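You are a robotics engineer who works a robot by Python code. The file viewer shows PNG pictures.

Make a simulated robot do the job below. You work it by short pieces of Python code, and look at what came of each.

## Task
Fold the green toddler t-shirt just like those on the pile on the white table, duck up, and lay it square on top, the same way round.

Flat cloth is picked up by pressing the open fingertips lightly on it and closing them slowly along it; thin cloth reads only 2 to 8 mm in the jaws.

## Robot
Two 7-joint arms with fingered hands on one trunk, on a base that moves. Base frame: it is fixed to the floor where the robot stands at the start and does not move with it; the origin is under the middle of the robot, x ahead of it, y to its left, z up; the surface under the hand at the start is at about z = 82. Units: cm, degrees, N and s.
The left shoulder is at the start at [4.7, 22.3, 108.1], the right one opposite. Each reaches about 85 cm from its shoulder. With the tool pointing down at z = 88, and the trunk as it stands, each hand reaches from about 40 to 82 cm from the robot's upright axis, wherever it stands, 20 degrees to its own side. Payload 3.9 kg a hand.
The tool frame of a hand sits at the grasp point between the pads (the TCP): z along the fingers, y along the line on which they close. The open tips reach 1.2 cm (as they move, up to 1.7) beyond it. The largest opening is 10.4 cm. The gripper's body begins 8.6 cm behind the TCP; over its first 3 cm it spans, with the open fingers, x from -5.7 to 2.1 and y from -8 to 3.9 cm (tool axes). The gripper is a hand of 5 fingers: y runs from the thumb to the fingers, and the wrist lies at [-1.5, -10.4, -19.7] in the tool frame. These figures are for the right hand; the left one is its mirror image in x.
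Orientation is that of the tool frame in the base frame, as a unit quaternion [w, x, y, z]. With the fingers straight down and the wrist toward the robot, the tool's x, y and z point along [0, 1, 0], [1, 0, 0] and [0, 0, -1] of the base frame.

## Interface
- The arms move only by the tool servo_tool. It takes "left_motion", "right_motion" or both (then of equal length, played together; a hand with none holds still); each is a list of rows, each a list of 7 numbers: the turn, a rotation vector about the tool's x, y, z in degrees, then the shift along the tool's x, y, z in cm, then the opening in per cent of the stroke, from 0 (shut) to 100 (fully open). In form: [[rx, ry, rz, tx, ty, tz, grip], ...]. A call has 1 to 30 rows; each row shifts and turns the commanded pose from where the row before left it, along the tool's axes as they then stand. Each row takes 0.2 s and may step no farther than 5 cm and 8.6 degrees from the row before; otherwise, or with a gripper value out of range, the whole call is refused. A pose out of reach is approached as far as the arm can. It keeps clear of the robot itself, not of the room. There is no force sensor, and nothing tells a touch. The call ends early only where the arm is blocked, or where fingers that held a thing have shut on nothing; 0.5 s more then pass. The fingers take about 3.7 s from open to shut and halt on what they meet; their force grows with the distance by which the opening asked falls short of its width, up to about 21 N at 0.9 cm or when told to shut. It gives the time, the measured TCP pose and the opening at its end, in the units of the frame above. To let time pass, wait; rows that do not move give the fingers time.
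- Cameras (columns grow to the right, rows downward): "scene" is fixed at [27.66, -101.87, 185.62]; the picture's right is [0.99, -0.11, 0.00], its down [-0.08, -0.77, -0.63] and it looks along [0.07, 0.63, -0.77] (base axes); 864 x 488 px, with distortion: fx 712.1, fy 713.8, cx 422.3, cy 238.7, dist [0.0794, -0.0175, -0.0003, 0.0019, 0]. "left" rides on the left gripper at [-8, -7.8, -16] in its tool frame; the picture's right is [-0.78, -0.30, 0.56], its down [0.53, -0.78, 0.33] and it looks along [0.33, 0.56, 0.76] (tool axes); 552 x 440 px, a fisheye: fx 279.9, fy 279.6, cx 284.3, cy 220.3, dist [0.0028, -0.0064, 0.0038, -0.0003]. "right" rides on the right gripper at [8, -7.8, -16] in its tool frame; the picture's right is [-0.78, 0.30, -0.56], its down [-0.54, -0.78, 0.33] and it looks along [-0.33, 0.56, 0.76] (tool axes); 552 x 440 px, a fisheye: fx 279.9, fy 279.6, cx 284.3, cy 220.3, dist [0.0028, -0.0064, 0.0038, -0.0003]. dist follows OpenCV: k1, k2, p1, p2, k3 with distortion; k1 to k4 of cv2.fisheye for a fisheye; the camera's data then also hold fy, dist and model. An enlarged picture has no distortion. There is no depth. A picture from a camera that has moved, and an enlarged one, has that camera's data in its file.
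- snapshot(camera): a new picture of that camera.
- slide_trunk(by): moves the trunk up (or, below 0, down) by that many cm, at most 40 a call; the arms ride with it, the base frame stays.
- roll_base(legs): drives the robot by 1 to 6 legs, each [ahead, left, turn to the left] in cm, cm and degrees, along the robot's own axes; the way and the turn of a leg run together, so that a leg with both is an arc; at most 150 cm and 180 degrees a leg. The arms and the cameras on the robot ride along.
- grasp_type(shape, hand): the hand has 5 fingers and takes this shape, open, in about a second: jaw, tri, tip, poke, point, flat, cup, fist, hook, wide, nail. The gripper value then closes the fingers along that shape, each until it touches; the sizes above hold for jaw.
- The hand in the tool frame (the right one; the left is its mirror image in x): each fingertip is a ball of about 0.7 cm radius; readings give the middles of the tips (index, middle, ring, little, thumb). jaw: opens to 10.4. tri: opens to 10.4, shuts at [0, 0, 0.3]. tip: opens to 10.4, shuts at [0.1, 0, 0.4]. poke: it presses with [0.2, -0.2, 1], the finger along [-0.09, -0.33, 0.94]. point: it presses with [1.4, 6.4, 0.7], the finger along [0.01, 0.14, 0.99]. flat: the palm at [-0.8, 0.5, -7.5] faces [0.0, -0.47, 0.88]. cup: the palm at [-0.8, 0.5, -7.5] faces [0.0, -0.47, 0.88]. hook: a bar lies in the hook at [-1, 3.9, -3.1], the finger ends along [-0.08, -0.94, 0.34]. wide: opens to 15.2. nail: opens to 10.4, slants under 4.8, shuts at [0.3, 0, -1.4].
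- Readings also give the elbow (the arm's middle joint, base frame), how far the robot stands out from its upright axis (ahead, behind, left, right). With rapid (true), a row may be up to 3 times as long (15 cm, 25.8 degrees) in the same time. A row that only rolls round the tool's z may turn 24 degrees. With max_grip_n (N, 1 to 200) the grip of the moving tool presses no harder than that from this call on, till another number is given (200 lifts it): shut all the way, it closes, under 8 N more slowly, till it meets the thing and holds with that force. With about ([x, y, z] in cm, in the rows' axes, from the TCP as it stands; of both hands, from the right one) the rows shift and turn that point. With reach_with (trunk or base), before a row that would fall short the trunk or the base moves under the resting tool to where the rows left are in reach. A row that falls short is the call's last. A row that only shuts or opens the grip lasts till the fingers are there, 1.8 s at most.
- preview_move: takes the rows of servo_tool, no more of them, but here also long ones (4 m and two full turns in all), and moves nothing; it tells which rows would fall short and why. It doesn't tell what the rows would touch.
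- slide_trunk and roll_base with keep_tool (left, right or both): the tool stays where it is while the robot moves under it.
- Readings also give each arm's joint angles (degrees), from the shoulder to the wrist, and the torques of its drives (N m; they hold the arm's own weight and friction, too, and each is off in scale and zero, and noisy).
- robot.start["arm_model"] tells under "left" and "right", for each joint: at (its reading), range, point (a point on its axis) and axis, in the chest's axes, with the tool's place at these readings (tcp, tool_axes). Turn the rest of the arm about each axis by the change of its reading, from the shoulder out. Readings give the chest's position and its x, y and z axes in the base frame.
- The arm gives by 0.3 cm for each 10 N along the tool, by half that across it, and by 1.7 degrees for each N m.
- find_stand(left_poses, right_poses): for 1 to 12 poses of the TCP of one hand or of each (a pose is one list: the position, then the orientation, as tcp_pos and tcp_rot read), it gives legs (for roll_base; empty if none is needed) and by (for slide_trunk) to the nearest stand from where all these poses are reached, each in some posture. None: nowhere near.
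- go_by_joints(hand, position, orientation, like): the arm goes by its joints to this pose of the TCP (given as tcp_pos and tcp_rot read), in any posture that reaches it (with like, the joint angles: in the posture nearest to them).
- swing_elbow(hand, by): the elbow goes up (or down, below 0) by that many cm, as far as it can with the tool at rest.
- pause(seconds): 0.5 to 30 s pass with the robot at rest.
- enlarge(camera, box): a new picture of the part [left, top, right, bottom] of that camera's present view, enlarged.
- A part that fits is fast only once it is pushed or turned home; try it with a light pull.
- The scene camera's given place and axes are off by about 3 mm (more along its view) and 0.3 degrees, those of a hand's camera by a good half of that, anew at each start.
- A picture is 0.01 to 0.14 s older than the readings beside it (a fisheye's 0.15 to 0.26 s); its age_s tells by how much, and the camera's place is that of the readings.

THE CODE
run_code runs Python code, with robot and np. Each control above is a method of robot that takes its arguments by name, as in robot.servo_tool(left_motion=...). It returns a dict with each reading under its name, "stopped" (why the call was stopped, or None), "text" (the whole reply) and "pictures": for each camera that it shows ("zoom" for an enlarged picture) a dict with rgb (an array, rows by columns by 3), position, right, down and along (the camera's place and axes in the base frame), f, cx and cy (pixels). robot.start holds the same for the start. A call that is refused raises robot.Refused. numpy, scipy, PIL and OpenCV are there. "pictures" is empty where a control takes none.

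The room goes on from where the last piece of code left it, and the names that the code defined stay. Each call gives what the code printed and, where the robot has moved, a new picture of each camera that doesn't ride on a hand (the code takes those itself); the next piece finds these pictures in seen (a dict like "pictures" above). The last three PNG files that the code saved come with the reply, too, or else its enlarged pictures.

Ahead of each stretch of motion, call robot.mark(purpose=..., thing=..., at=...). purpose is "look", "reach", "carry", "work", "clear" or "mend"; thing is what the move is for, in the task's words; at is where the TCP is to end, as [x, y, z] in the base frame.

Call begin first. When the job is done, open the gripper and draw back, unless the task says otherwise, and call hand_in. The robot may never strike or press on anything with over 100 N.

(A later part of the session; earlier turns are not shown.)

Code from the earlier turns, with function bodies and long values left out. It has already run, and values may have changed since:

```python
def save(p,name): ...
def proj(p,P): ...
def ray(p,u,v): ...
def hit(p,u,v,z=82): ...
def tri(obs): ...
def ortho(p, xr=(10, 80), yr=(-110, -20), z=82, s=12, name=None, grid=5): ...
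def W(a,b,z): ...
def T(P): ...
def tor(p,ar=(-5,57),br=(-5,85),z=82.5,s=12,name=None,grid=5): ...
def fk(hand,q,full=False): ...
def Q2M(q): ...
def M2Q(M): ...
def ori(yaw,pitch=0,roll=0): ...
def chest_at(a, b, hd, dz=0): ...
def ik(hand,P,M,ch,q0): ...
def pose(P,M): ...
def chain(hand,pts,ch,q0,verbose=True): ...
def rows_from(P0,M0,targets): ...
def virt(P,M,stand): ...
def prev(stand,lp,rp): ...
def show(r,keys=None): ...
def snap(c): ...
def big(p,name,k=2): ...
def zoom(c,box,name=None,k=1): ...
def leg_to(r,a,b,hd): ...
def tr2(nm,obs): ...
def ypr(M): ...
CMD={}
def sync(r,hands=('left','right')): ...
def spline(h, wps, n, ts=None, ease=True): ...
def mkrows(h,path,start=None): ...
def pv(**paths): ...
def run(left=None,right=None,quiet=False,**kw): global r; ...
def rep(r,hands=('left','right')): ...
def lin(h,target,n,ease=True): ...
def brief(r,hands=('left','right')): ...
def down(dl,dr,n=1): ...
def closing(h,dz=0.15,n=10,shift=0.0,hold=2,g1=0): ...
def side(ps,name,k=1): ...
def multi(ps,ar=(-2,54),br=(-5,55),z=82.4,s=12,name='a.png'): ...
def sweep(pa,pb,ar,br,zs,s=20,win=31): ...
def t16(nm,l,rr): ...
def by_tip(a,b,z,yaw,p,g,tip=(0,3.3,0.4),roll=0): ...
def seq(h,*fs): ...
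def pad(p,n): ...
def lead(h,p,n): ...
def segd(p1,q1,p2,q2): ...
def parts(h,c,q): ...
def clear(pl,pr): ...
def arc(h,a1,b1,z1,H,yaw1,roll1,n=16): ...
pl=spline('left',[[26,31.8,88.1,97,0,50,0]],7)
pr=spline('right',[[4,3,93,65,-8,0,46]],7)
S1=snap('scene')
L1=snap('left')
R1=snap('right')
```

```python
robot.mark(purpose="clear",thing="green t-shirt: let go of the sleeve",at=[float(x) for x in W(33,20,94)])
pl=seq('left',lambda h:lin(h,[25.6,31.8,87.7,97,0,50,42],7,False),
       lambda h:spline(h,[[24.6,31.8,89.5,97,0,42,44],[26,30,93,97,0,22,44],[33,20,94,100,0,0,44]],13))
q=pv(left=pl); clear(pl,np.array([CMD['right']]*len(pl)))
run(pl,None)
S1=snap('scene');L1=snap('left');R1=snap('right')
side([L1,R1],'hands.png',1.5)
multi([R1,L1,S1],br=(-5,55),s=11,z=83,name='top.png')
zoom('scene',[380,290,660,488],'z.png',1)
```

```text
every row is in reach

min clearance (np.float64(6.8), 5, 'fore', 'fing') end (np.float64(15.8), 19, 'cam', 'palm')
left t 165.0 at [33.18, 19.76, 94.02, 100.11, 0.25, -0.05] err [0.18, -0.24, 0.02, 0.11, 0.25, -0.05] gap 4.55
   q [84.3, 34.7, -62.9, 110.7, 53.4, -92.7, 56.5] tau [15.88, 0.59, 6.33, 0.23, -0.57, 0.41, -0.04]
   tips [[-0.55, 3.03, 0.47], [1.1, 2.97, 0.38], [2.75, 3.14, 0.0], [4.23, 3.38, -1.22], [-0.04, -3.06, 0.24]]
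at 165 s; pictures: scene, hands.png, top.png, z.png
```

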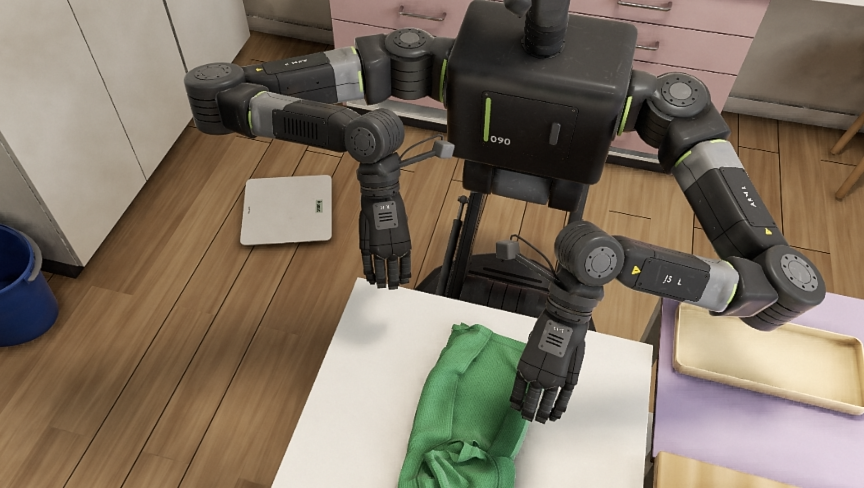

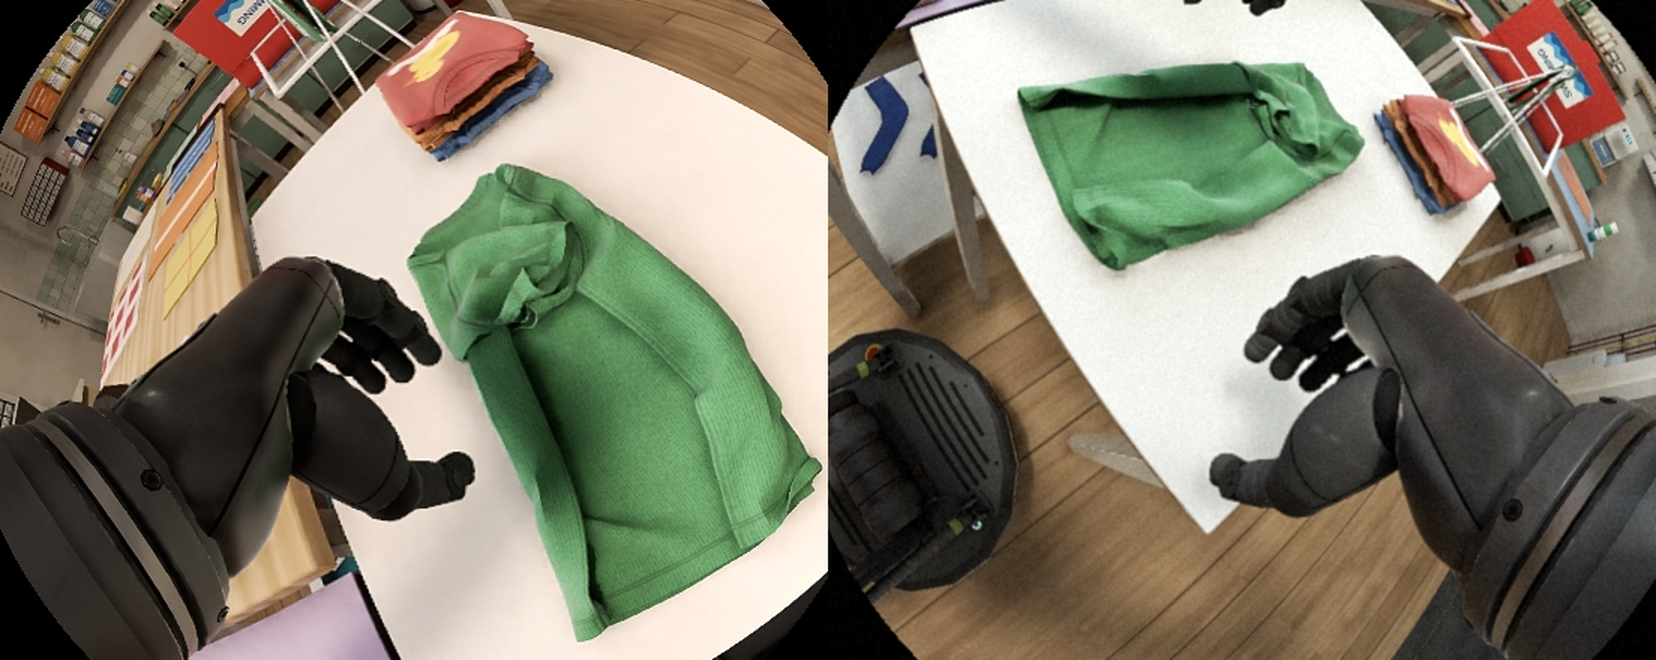

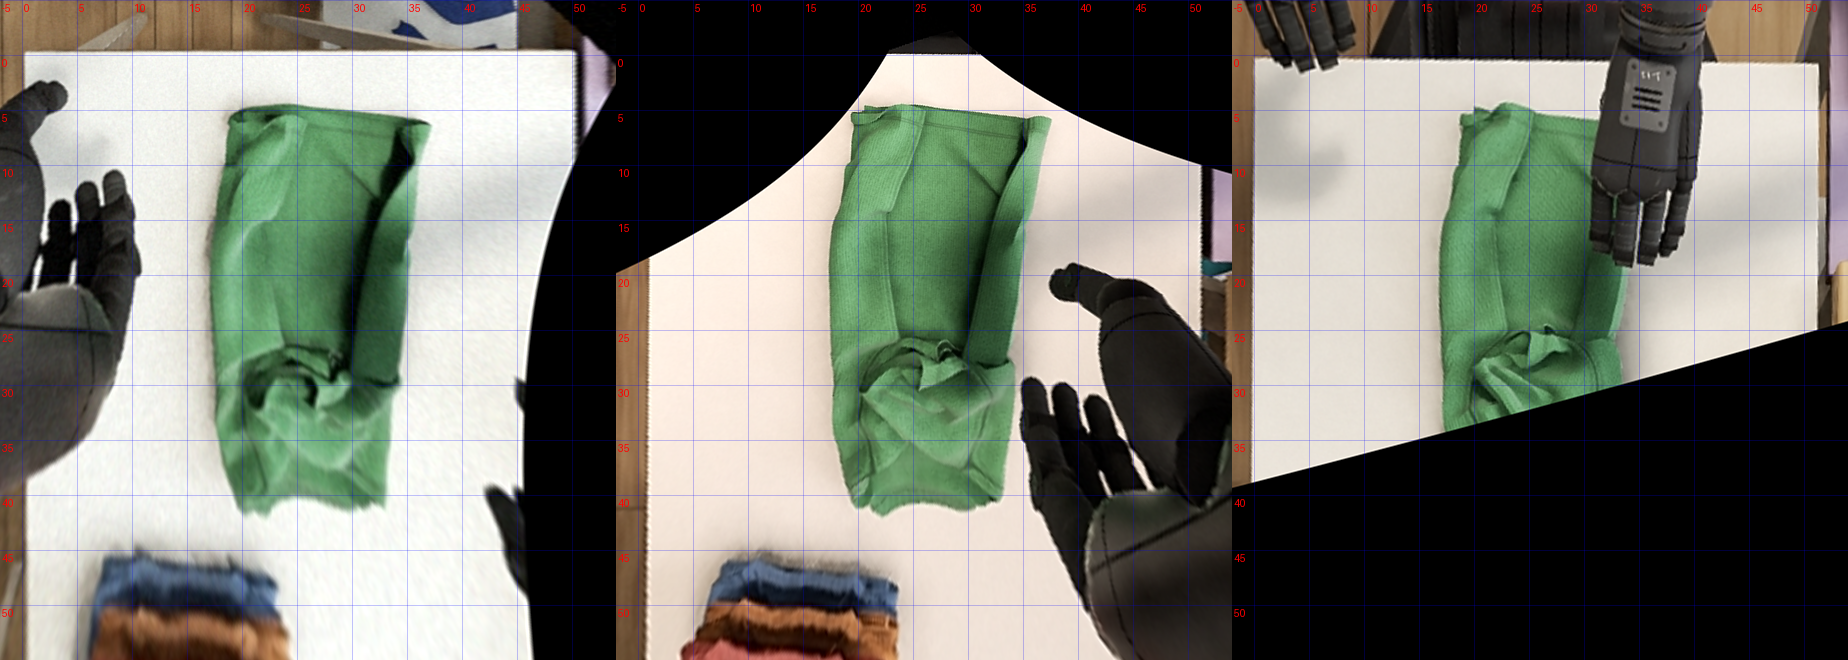

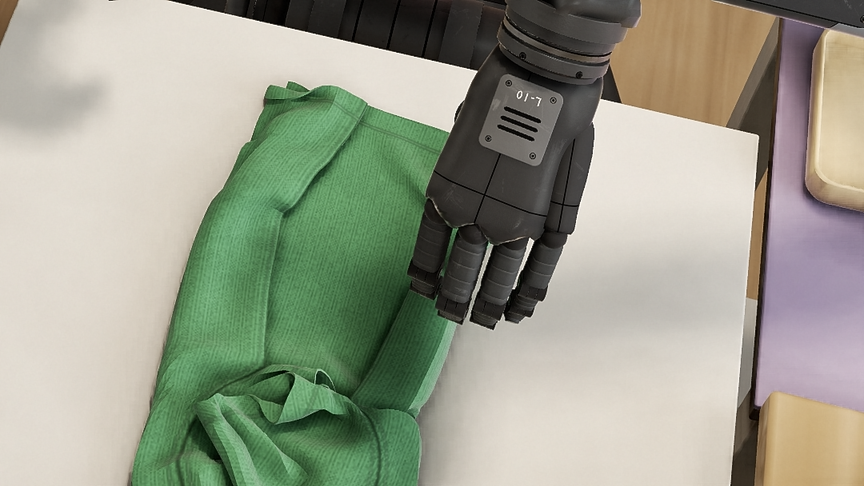

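```python
ZL=zoom('left',[290,230,470,440],'zl.png',1)
ZR=zoom('right',[115,25,275,125],'zr.png',1)
ZL2=zoom('left',[255,95,435,275],'zl2.png',1)
print(ZL['rgb'].shape,ZR['rgb'].shape)
```

```text
(552, 552, 3) (552, 552, 3)
at 165 s; pictures: zl.png, zr.png, zl2.png
```

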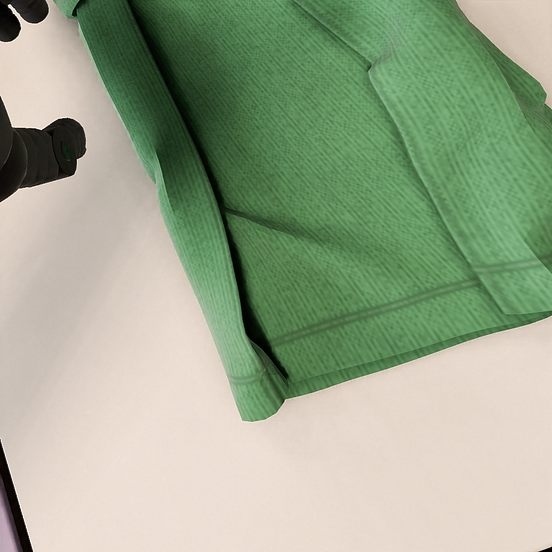

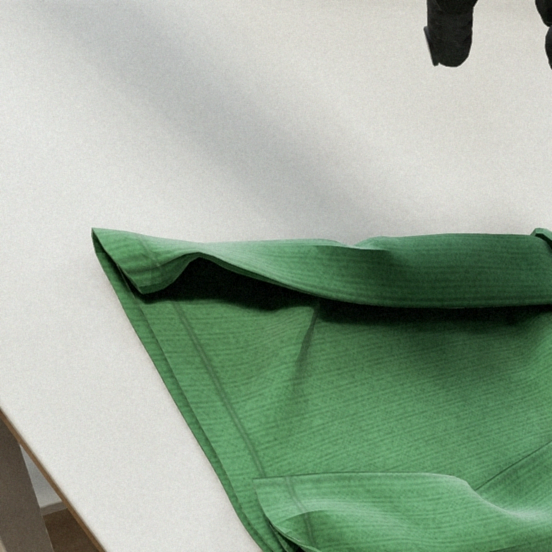

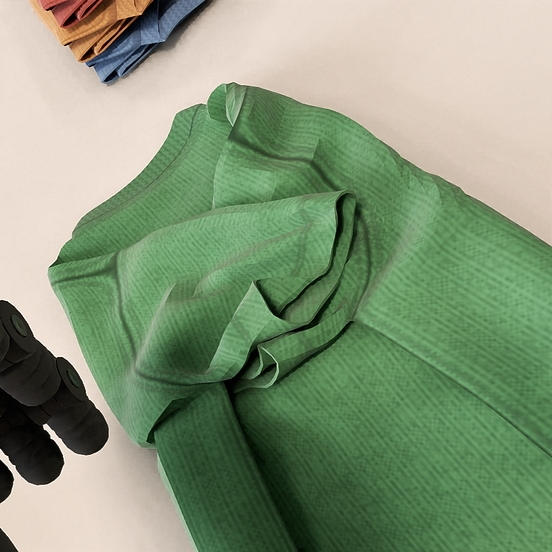

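```python
for nm,a,b in [('corner',(286,378),(142,292)),('apex',(242,420),(93,229)),('edge9',(247,338),(195,255)),('kink',(160,195),(350,246)),('armpit',(72,15),(535,235)),('othercorner',(503,314),(254,479))]:
    o=tri([(ZL,*a),(ZR,*b)]); print(nm,o)
for nm,a in [('corner',(286,378)),('apex',(242,420)),('edge9',(247,338)),('edge14',(222,210)),('edge20',(185,120))]:
    print(nm,[np.round(T(hit(ZL,*a,z)),1) for z in (82.5,83.5,84.5,85.5)])
```

```text
corner (array([ 54.2, -44.3,  83. ]), [0.2681414264640884, 0.2681414264641112])
apex (array([ 56.7, -44.9,  83.4]), [0.3403086681656209, 0.3403086681656159])
edge9 (array([ 53.4, -46.1,  84.7]), [0.36913299053069115, 0.3691329905307077])
kink (array([ 50.6, -52.1,  84.9]), [0.6852100458162135, 0.6852100458161976])
armpit (array([ 45.4, -62.9,  84.5]), [0.29229394002724046, 0.2922939400272329])
othercorner (array([ 46.4, -40.2,  83.7]), [0.4166446484738807, 0.4166446484738631])
corner [array([34.9,  6.2, 82.5]), array([34.6,  6.3, 83.5]), array([34.3,  6.5, 84.5]), array([34. ,  6.7, 85.5])]
apex [array([37.8,  5.7, 82.5]), array([37.4,  5.9, 83.5]), array([37. ,  6. , 84.5]), array([36.6,  6.2, 85.5])]
edge9 [array([35.5,  8. , 82.5]), array([35.2,  8.1, 83.5]), array([34.9,  8.2, 84.5]), array([34.5,  8.3, 85.5])]
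edge14 [array([32.9, 12.8, 82.5]), array([32.7, 12.7, 83.5]), array([32.5, 12.6, 84.5]), array([32.2, 12.5, 85.5])]
edge20 [array([31.6, 17.5, 82.5]), array([31.5, 17.2, 83.5]), array([31.3, 17. , 84.5]), array([31.1, 16.7, 85.5])]
at 165 s; pictures: none, as the robot has not moved
```

```python
pr=spline('right',[[20,5,92,45,6,0,42],[32,8,89.5,24,18,0,40],[35.0,8.8,87.2,20,20,0,40]],18)
pl=spline('left',[[44,19,94.5,110,0,0,30]],18)
q=pv(left=pl,right=pr); clear(pl,pr)
pr2=np.vstack([pr[::2],[[35.0,8.8,84.3,20,20,0,40],[30,8,84.3,20,40,0,40]]])
q=pv(right=pr2)
```

```text
every row is in reach

min clearance (np.float64(9.2), 17, 'fing', 'fing') end (np.float64(9.2), 17, 'fing', 'fing')
every row is in reach
at 165 s; pictures: scene
```

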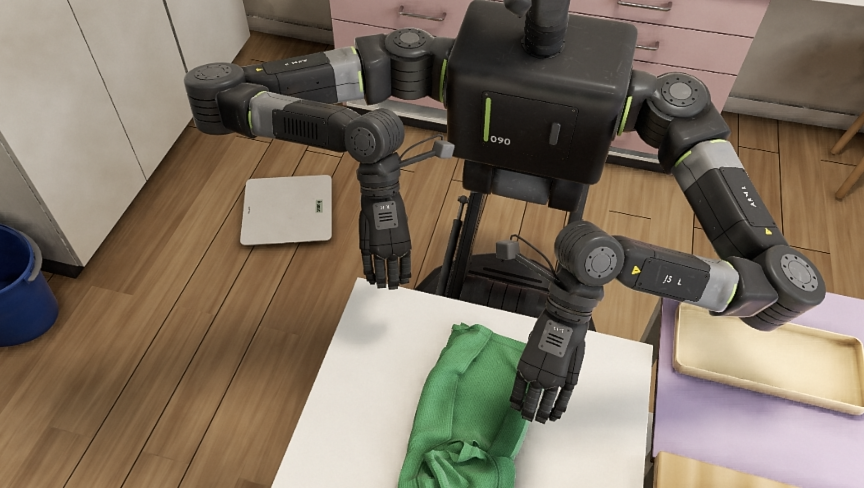

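```python
robot.mark(purpose="reach",thing="green t-shirt: hem end of the second side",at=[float(x) for x in W(35,8.8,84.4)])
pr=spline('right',[[20,5,92,45,6,0,42],[32,8,89.5,24,18,0,40],[34.8,8.7,87.0,20,20,0,40],[35.0,8.8,84.4,20,20,0,40]],22)
pl=pad(spline('left',[[44,19,94.5,110,0,0,30]],14),22)
q=pv(left=pl,right=pr); clear(pl,pr)
run(pl,pr)
S1=snap('scene');L1=snap('left');R1=snap('right')
side([L1,R1],'hands.png',1.5)
ZR=zoom('right',[180,150,380,350],'zr.png',1)
zoom('scene',[440,270,620,400],'z.png',1)
```

```text
every row is in reach

min clearance (np.float64(9.5), 18, 'fing', 'fing') end (np.float64(10.0), 21, 'fing', 'fing')
left t 170.6 at [44.2, 18.81, 94.63, 109.76, -0.11, -0.04] err [0.2, -0.19, 0.13, -0.24, -0.11, -0.04] gap 3.28
   q [80.9, 54.3, -56.6, 113.5, 67.1, -81.7, 34.7] tau [13.36, 2.19, 6.68, 0.27, -0.51, 0.59, 0.01]
   tips [[-0.6, 2.19, 0.42], [1.13, 2.27, 0.44], [2.74, 2.33, -0.05], [4.17, 2.49, -1.14], [-0.07, -2.44, 0.34]]
right t 170.6 at [35.24, 8.73, 84.61, 20.13, 19.83, 0.24] err [0.24, -0.07, 0.21, 0.13, -0.17, 0.24] gap 4.23
   q [80.0, 25.0, -86.5, 112.6, -127.4, 38.4, -154.2] tau [12.21, -0.26, 7.62, 2.32, -0.27, -0.71, 0.0]
   tips [[0.59, 2.89, 0.41], [-1.11, 2.79, 0.38], [-2.79, 2.94, 0.0], [-4.17, 3.09, -1.22], [-0.03, -2.94, 0.29]]
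at 171 s; pictures: scene, hands.png, zr.png, z.png
```

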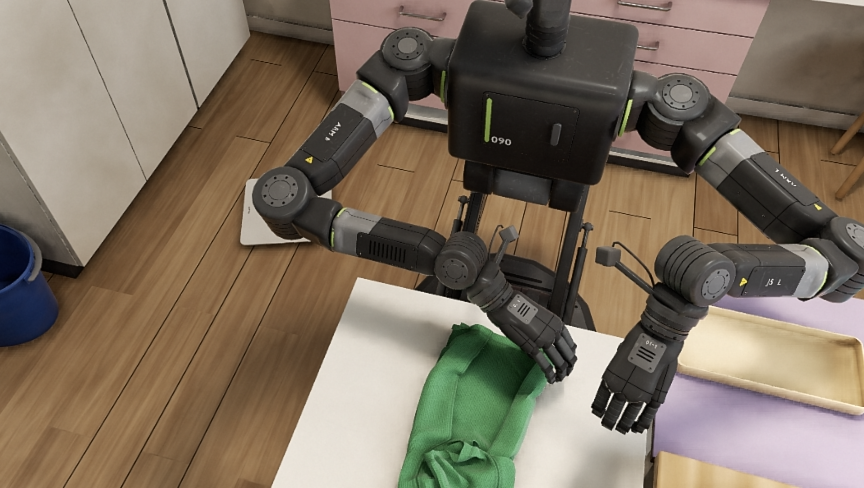

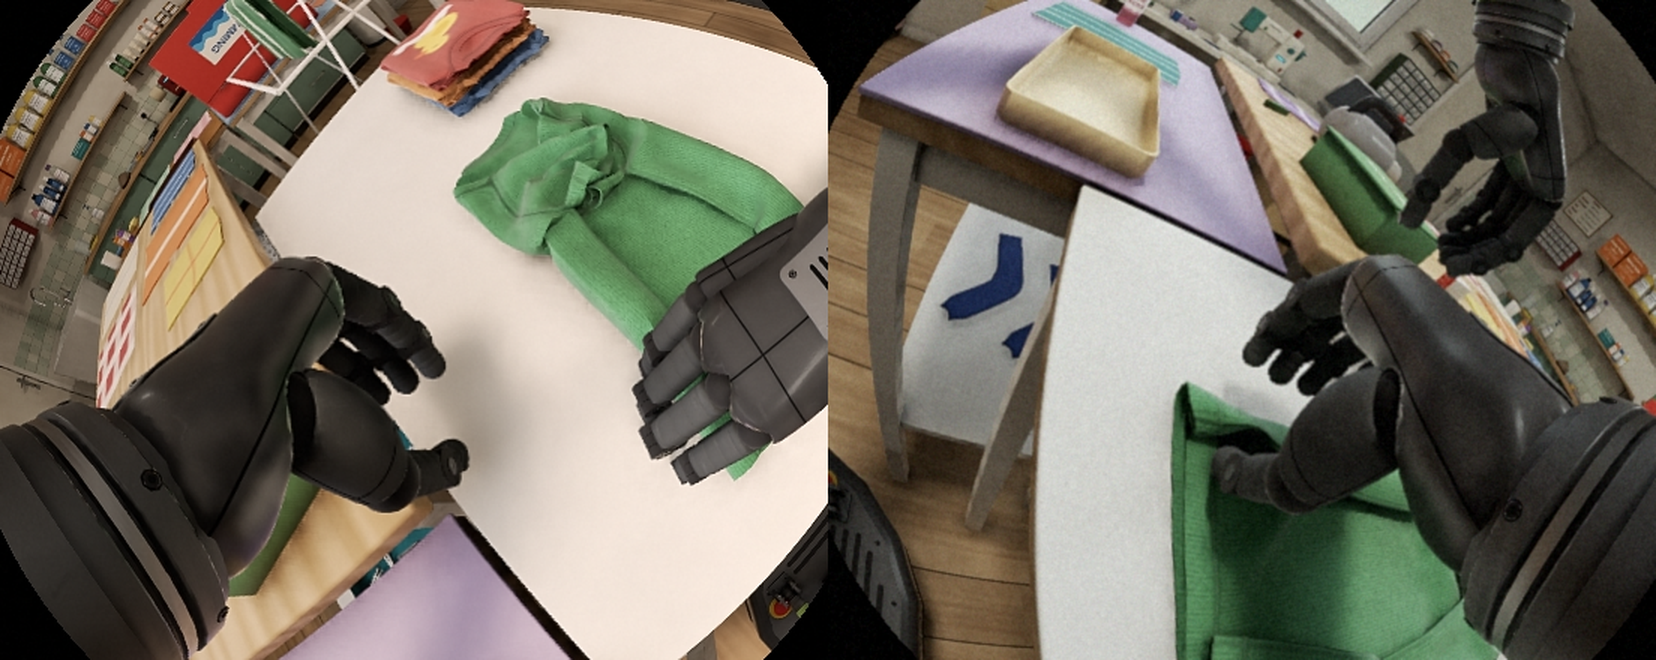

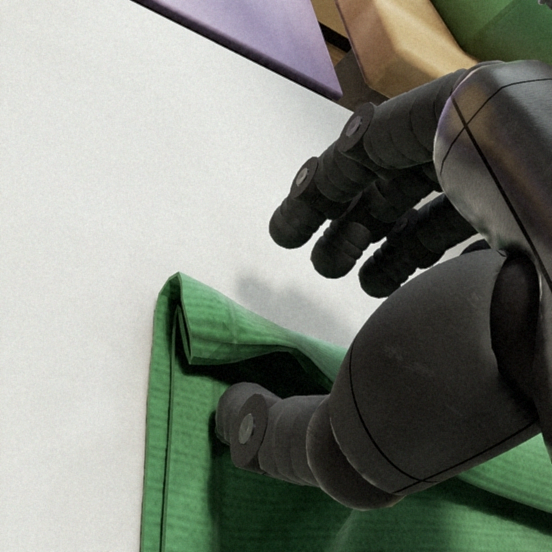

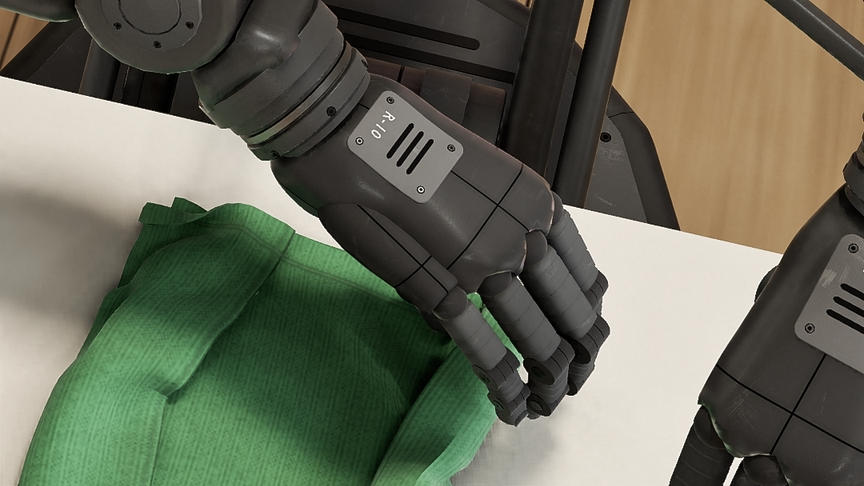

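```python
robot.mark(purpose="work",thing="green t-shirt: fold the hem end of the second side in",at=[float(x) for x in W(30.4,8.3,84.6)])
pr=pad(lin('right',[35.2,8.9,83.95,20,20,0,0],9,False),12)
run(None,pr)
ZR=zoom('right',[180,150,380,350],'zr.png',1)
zoom('scene',[440,270,620,400],'z.png',1)
```

```text
right t 175.3 at [35.52, 8.81, 84.17, 20.1, 19.89, 0.08] err [0.32, -0.09, 0.22, 0.1, -0.11, 0.08] gap 0.32
   q [79.5, 24.5, -86.7, 111.9, -128.0, 38.1, -154.3] tau [12.0, -0.24, 7.72, 2.18, -0.31, -0.63, 0.03]
   tips [[0.59, 1.11, 0.38], [-1.11, 0.74, 0.17], [-2.78, 0.55, 0.18], [-4.12, 0.71, -1.22], [0.14, -0.19, 0.0]]
at 176 s; pictures: scene, zr.png, z.png
```

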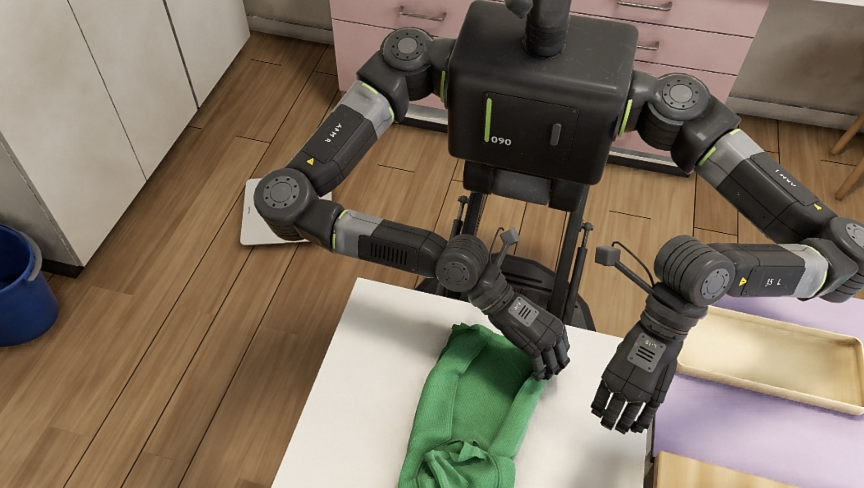

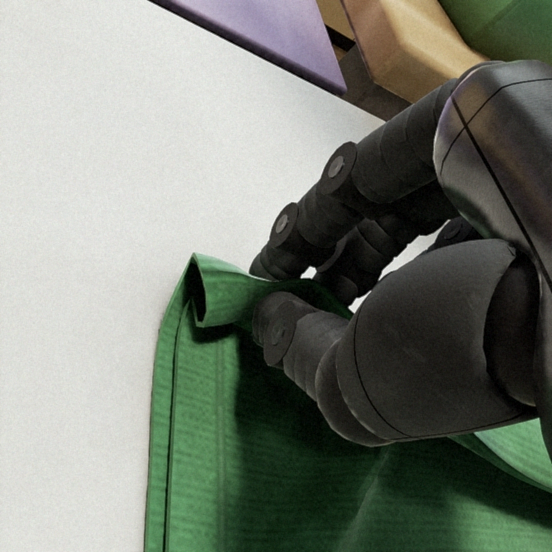

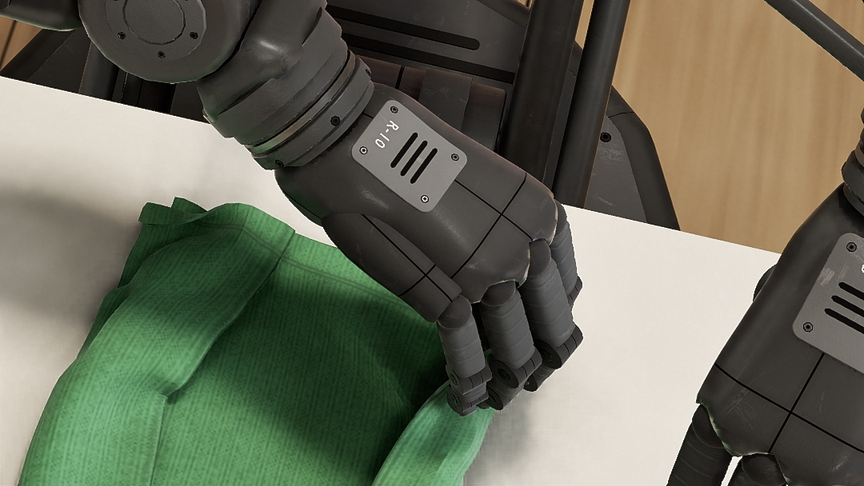

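```python
pr=spline('right',[[33,8.6,84.8,20,27,0,0],[30.6,8.3,84.5,20,36,0,0]],9)
q=pv(right=pr)
run(None,pr)
L1=snap('left');R1=snap('right');S1=snap('scene')
ZR=zoom('right',[180,150,380,350],'zr.png',1)
multi([R1,L1,S1],br=(-5,55),s=11,z=83,name='top.png')
zoom('scene',[420,280,600,410],'z.png',1)
```

```text
every row is in reach

right t 181.8 at [30.85, 8.17, 84.72, 20.06, 36.17, -0.05] err [0.25, -0.13, 0.22, 0.06, 0.17, -0.05] gap 0.06
   q [67.5, 38.7, -82.4, 119.0, -138.0, 19.3, -156.8] tau [10.8, 0.19, 7.06, 3.22, -0.12, -0.75, 0.02]
   tips [[0.7, 1.13, 0.54], [-1.08, 0.59, 0.38], [-2.76, 0.23, 0.12], [-4.26, 0.55, -1.19], [0.06, -0.12, 0.14]]
at 183 s; pictures: scene, zr.png, top.png, z.png
```

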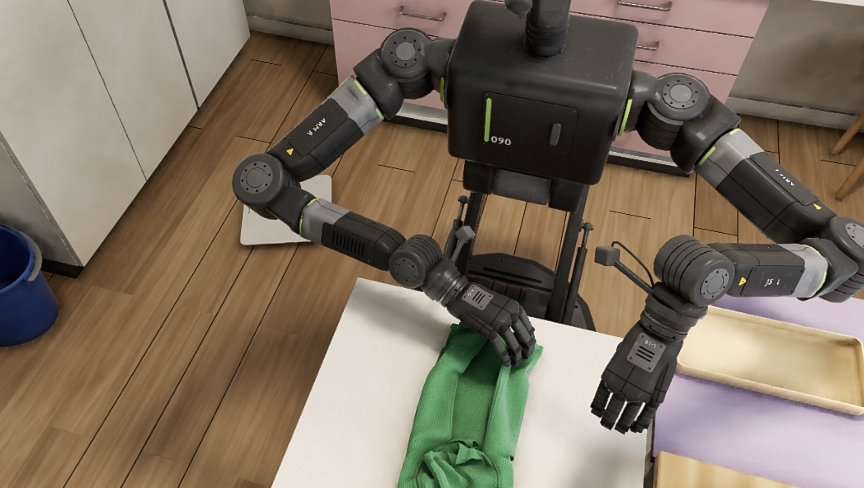

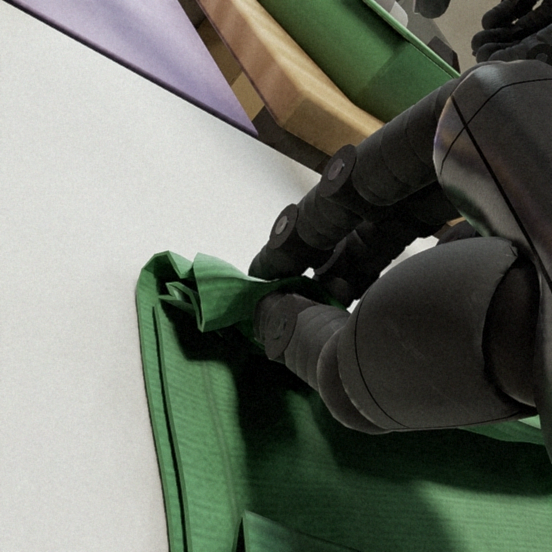

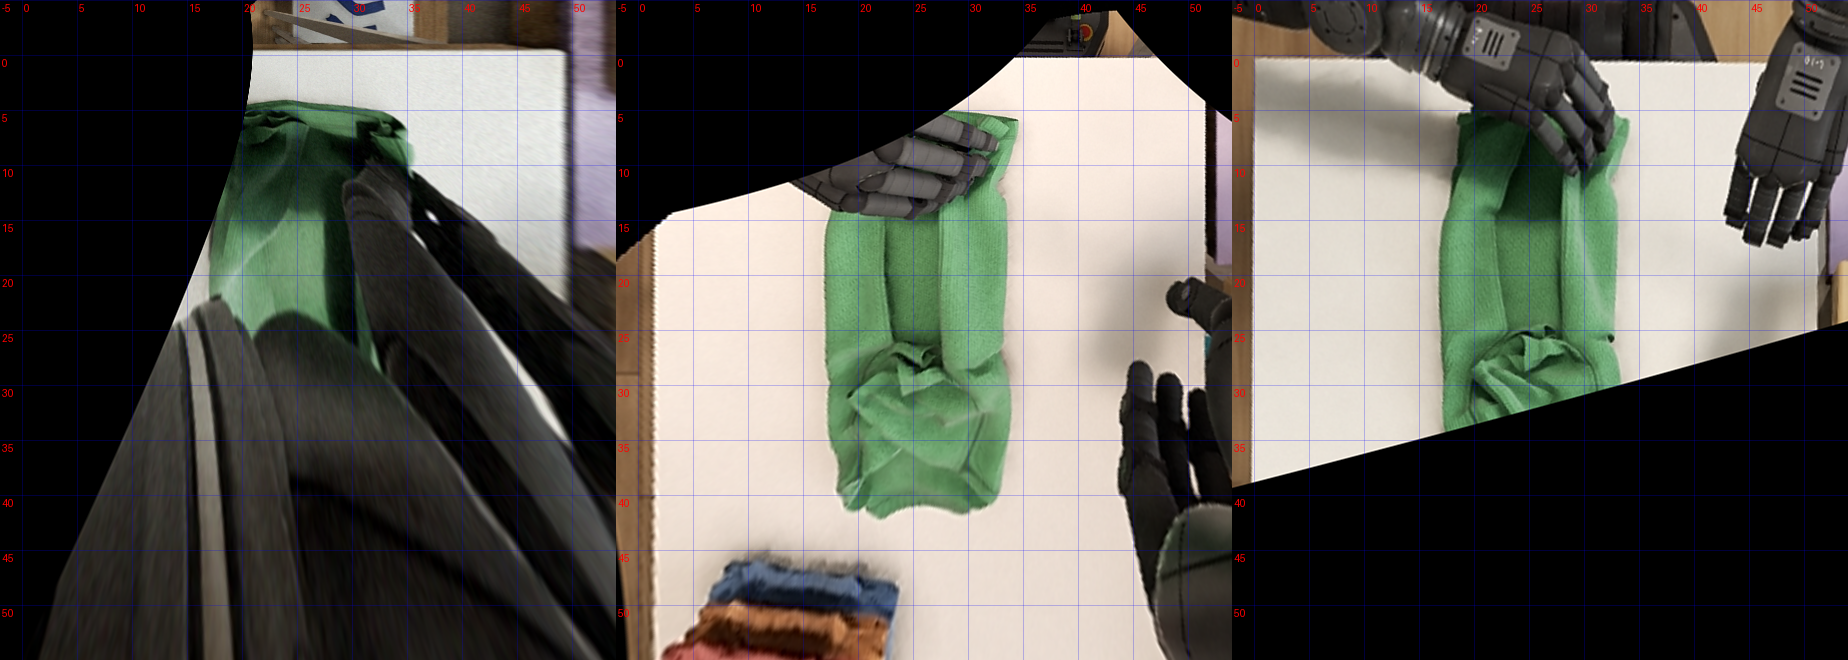

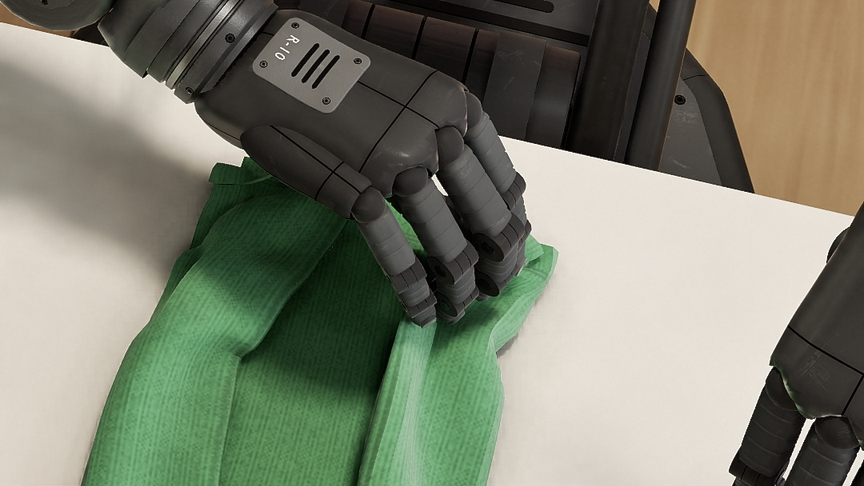

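```python
pr=seq('right',lambda h:lin(h,[30.0,8.1,85.1,20,36,0,26],5,False),
       lambda h:spline(h,[[28.6,8,87,22,32,0,28],[24,10,89,35,14,0,20],[21,12,87.5,45,0,0,8]],14))
pl=lead('left',spline('left',[[38,15,91,125,0,0,20],[30.4,12.5,87.5,135,0,0,8]],13),6)
print(len(pr),len(pl))
```

```text
19 13
at 183 s; pictures: none, as the robot has not moved
```

```python
pl=np.vstack([[CMD['left']]*6,spline('left',[[38,15,91,125,0,0,20],[30.4,12.5,87.5,135,0,0,8]],13)])
q=pv(left=pl,right=pr); clear(pl,pr)
pl2=np.vstack([pl[1::2],[pl[-1]],[[30.4,12.5,83.3,135,0,0,8],[30.4,8,83.3,135,0,0,8],[30.4,3.3,83.3,135,0,0,8]]])
pr2=np.vstack([pr[1::2],[pr[-1]],[[21,12,83.2,45,0,0,8],[21,8,83.2,45,0,0,8],[21,3.7,83.2,45,0,0,8]]])
q=pv(left=pl2,right=pr2); clear(pl2,pr2)
# shoulders after the drag
for yr in (45,55,65,75):
    for p in (0,15):
        pr3=np.vstack([pr2,[[21,10,89,50,0,0,8],[20,30.5,88,yr,p,0,8],[20,30.5,83,yr,p,0,8]]])
        print(yr,p,end=' '); q=pv(right=pr3)
```

```text
every row is in reach

min clearance (np.float64(2.9), 18, 'palm', 'palm') end (np.float64(2.9), 18, 'palm', 'palm')
every row is in reach

min clearance (np.float64(2.9), 9, 'palm', 'palm') end (np.float64(2.9), 12, 'palm', 'palm')
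45 0 right hand would fall short: row 15, 16 (row 15: joint 7 at its end (1 is at the shoulder); short by 1.1 cm and 1.0 degrees; another posture of the arm reaches the last pose; with reach_with the robot looks for a place from which the rows are in reach)

45 15 every row is in reach

55 0 every row is in reach

55 15 every row is in reach

65 0 every row is in reach

65 15 every row is in reach

75 0 every row is in reach

75 15 every row is in reach
at 184 s; pictures: scene
```

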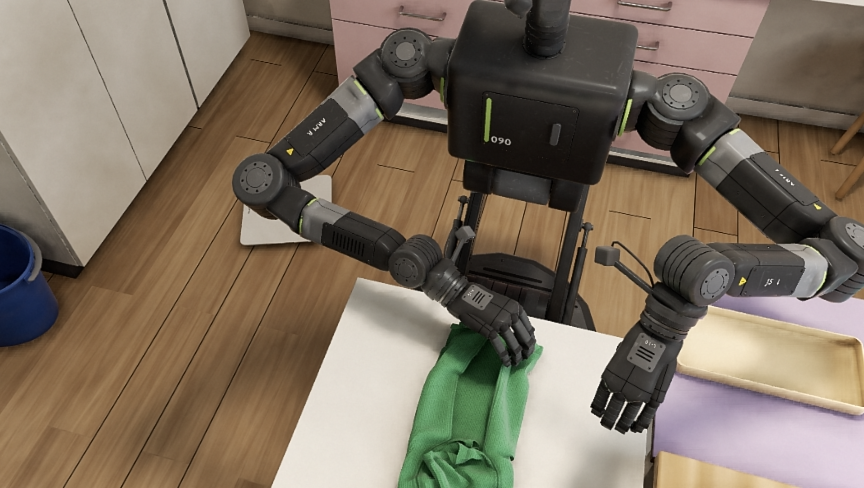

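```python
pr=seq('right',lambda h:lin(h,[30.0,8.1,85.1,20,36,0,26],5,False),
       lambda h:spline(h,[[28.6,8,87,22,32,0,28],[24,10,89,36,16,0,20],[20.2,11.5,87,50,5,0,8]],14))
pl=np.vstack([[CMD['left']]*6,spline('left',[[38,15,91,122,2,0,20],[30.8,12.5,87,130,5,0,8]],13)])
q=pv(left=pl,right=pr); clear(pl,pr)
robot.mark(purpose="reach",thing="green t-shirt: hem end, to press it flat and draw it to the table edge",at=[float(x) for x in W(20.2,11.5,83.2)])
run(pl,pr)
L1=snap('left');R1=snap('right');S1=snap('scene')
side([L1,R1],'hands.png',1.5)
multi([R1,L1,S1],br=(-5,55),s=11,z=83,name='top.png')
```

```text
every row is in reach

min clearance (np.float64(5.2), 18, 'palm', 'palm') end (np.float64(5.2), 18, 'palm', 'palm')
left t 188.7 at [30.95, 12.29, 87.11, 129.88, 4.64, -0.2] err [0.15, -0.21, 0.11, -0.12, -0.36, -0.2] gap 0.81
   q [70.3, 44.4, -62.7, 125.2, 54.4, -72.5, 35.8] tau [12.85, 2.96, 6.18, 1.13, -0.46, 0.72, 0.02]
   tips [[-0.6, 1.12, 0.42], [1.19, 1.19, 0.39], [2.7, 1.21, 0.01], [4.29, 1.41, -1.22], [-0.04, -1.1, 0.31]]
right t 188.7 at [20.45, 11.4, 87.27, 49.66, 5.13, 0.06] err [0.25, -0.1, 0.27, -0.34, 0.13, 0.06] gap 0.87
   q [85.4, 39.5, -80.5, 123.8, -126.0, 65.5, -133.5] tau [10.94, 0.37, 7.29, 0.74, -0.68, -0.41, 0.02]
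   tips [[0.63, 1.05, 0.43], [-1.11, 1.15, 0.33], [-2.72, 1.21, 0.06], [-4.21, 1.42, -1.19], [0.04, -1.14, 0.21]]
at 189 s; pictures: scene, hands.png, top.png
```

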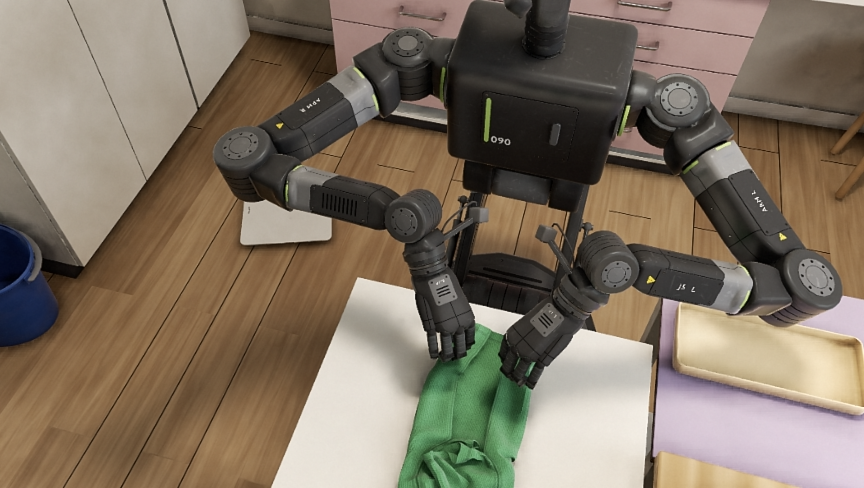

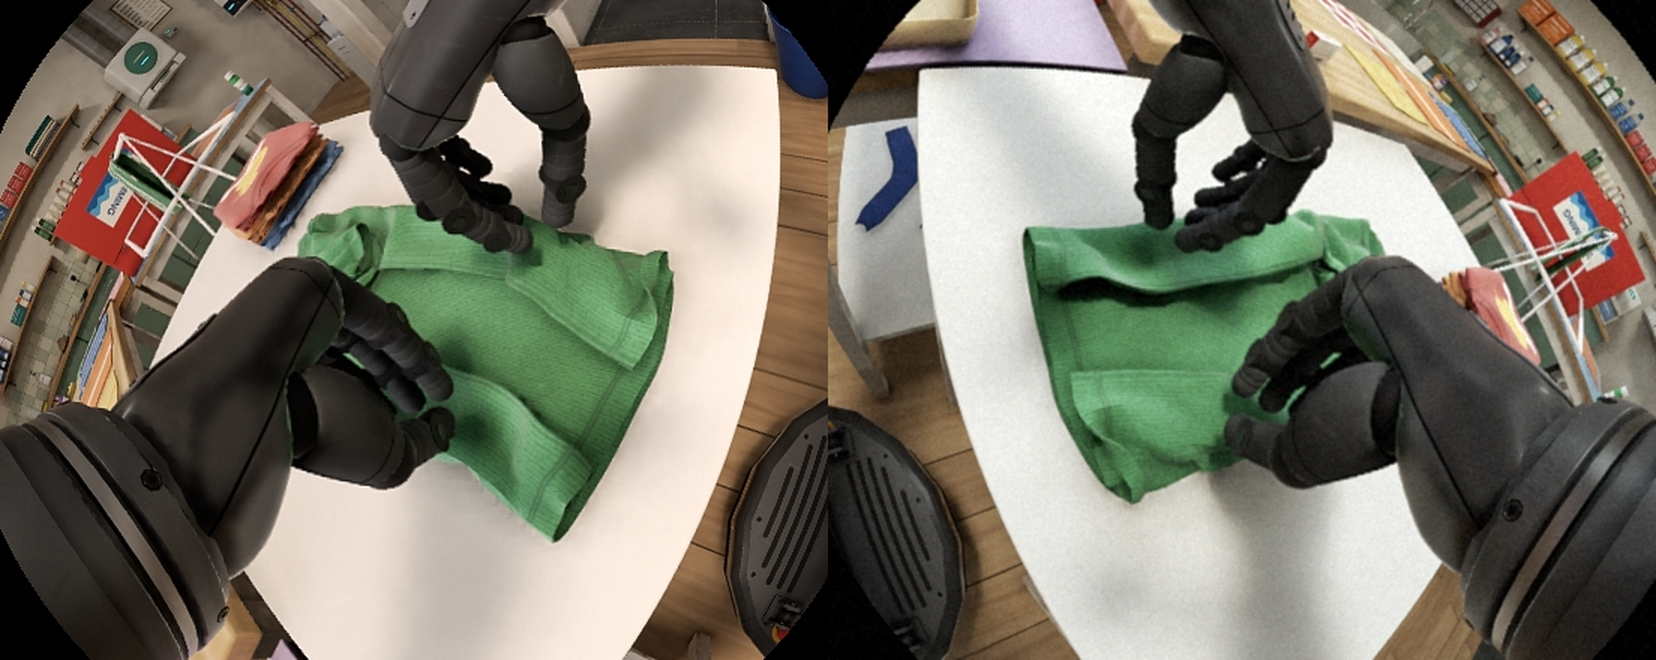

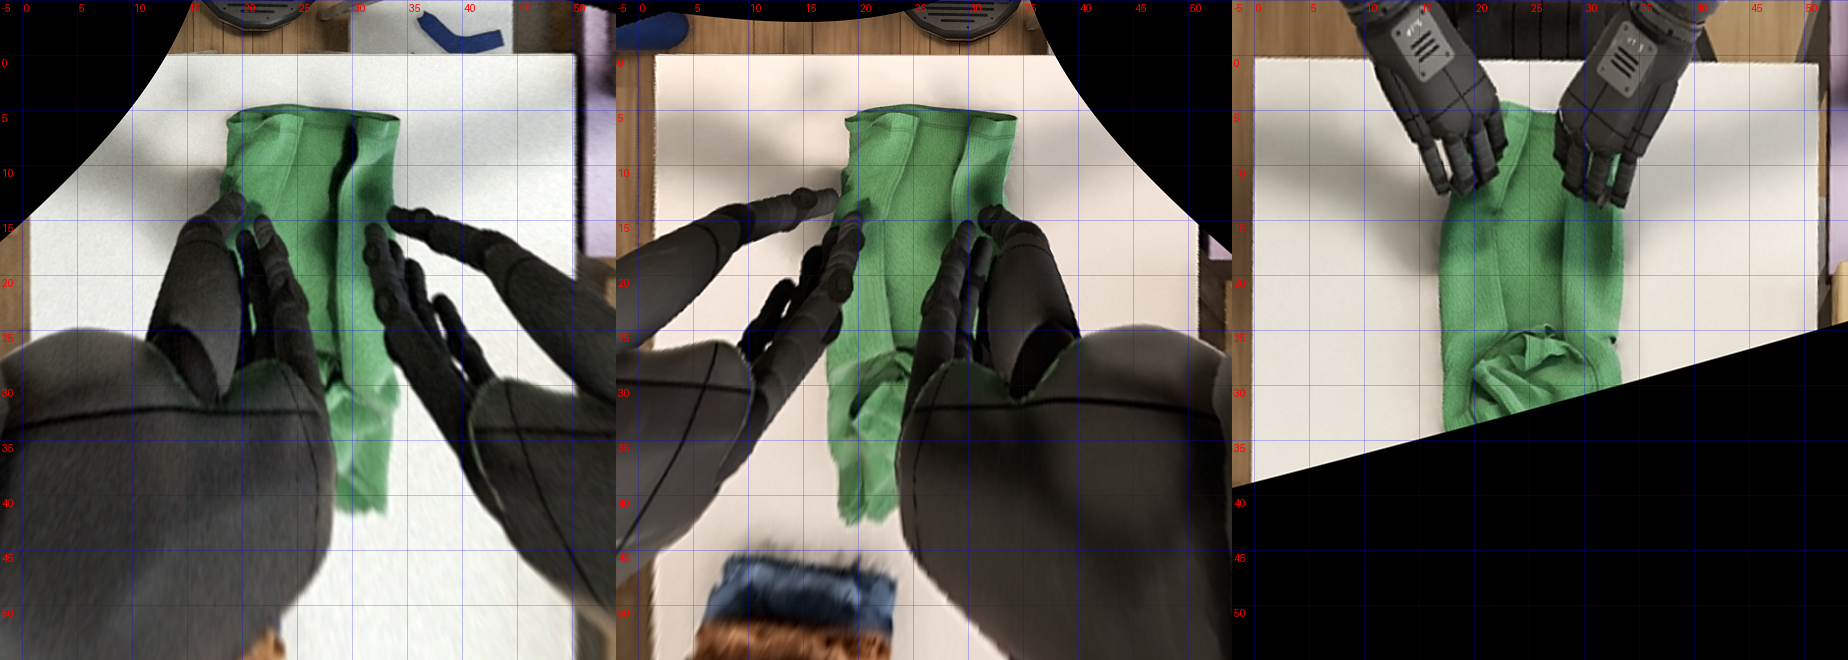

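```python
robot.mark(purpose="work",thing="green t-shirt: draw the hem just past the table edge",at=[float(x) for x in W(20.4,1.8,83.1)])
pr=seq('right',lambda h:spline(h,[[20.4,10.0,84.3,50,5,0,8],[20.4,9.7,83.08,50,5,0,8]],6),lambda h:lin(h,[20.2,1.8,83.08,50,5,0,8],12))
pl=seq('left',lambda h:spline(h,[[31.0,10.8,84.4,130,5,0,8],[31.0,10.4,83.2,130,5,0,8]],6),lambda h:lin(h,[30.8,1.8,83.2,130,5,0,8],12))
q=pv(left=pl,right=pr); clear(pl,pr)
if 'every row' in q['text']:
    run(pl,pr)
    L1=snap('left');R1=snap('right');S1=snap('scene')
    side([L1,R1],'hands.png',1.5)
    multi([R1,L1,S1],br=(-10,50),s=11,z=83,name='top.png')
```

```text
left hand would fall short: row 18 (row 18: joint 4 at its end (1 is at the shoulder); short by 0.6 cm and 0.0 degrees; the last pose is in reach with the trunk moved by 5.0 cm; with reach_with the robot looks for a place from which the rows are in reach)

min clearance (np.float64(5.2), 0, 'palm', 'palm') end (np.float64(5.2), 17, 'palm', 'palm')
at 189 s; pictures: scene
```

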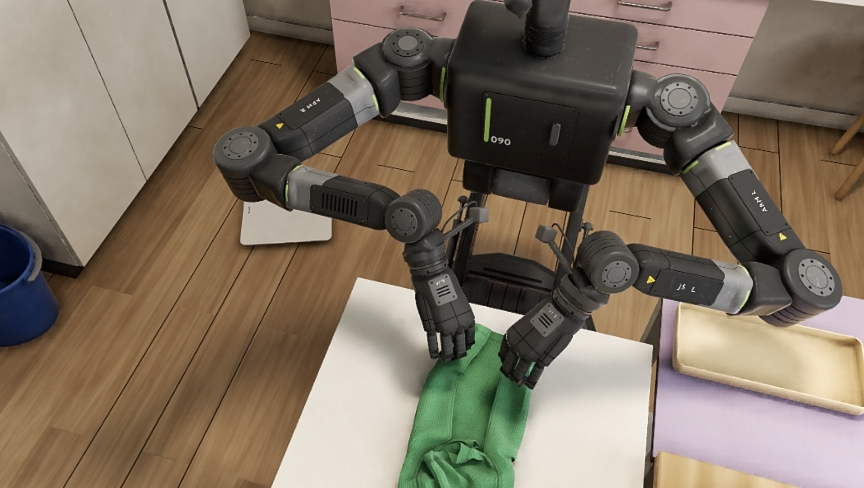

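```python
pr=seq('right',lambda h:spline(h,[[20.3,10.2,84.3,49,3,0,8],[20.3,9.9,83.1,48,2,0,8]],6),lambda h:lin(h,[20.1,2.0,83.1,48,2,0,8],12))
pl=seq('left',lambda h:spline(h,[[31.1,11.0,84.4,131,3,0,8],[31.1,10.7,83.22,132,2,0,8]],6),lambda h:lin(h,[30.9,2.1,83.22,132,2,0,8],12))
q=pv(left=pl,right=pr); clear(pl,pr)
if 'every row' in q['text']:
    run(pl,pr)
    L1=snap('left');R1=snap('right');S1=snap('scene')
    side([L1,R1],'hands.png',1.5)
    multi([R1,L1,S1],br=(-10,50),s=11,z=83,name='top.png')
```

```text
every row is in reach

min clearance (np.float64(4.8), 5, 'palm', 'palm') end (np.float64(4.8), 17, 'palm', 'palm')
left t 192.8 at [31.09, 2.0, 83.56, 131.83, 2.2, 0.14] err [0.19, -0.1, 0.34, -0.17, 0.2, 0.14] gap 0.93
   q [63.4, 47.7, -67.3, 142.7, 44.8, -78.1, 46.5] tau [8.89, 2.62, 3.63, 1.79, 0.02, 0.14, -0.01]
   tips [[-0.58, 1.14, 0.31], [1.14, 1.11, 0.36], [2.75, 1.19, 0.06], [4.25, 1.35, -1.19], [0.05, -1.19, 0.32]]
right t 192.8 at [20.35, 2.03, 83.64, 48.03, 2.09, -0.04] err [0.25, 0.03, 0.54, 0.03, 0.09, -0.04] gap 0.67
   q [80.6, 40.2, -85.2, 138.8, -135.6, 73.1, -122.2] tau [8.34, -0.01, 4.05, 1.55, 0.16, -0.06, 0.01]
   tips [[0.57, 1.17, 0.36], [-1.11, 1.15, 0.33], [-2.72, 1.21, 0.06], [-4.21, 1.42, -1.19], [0.04, -1.14, 0.21]]
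at 193 s; pictures: scene, hands.png, top.png
```

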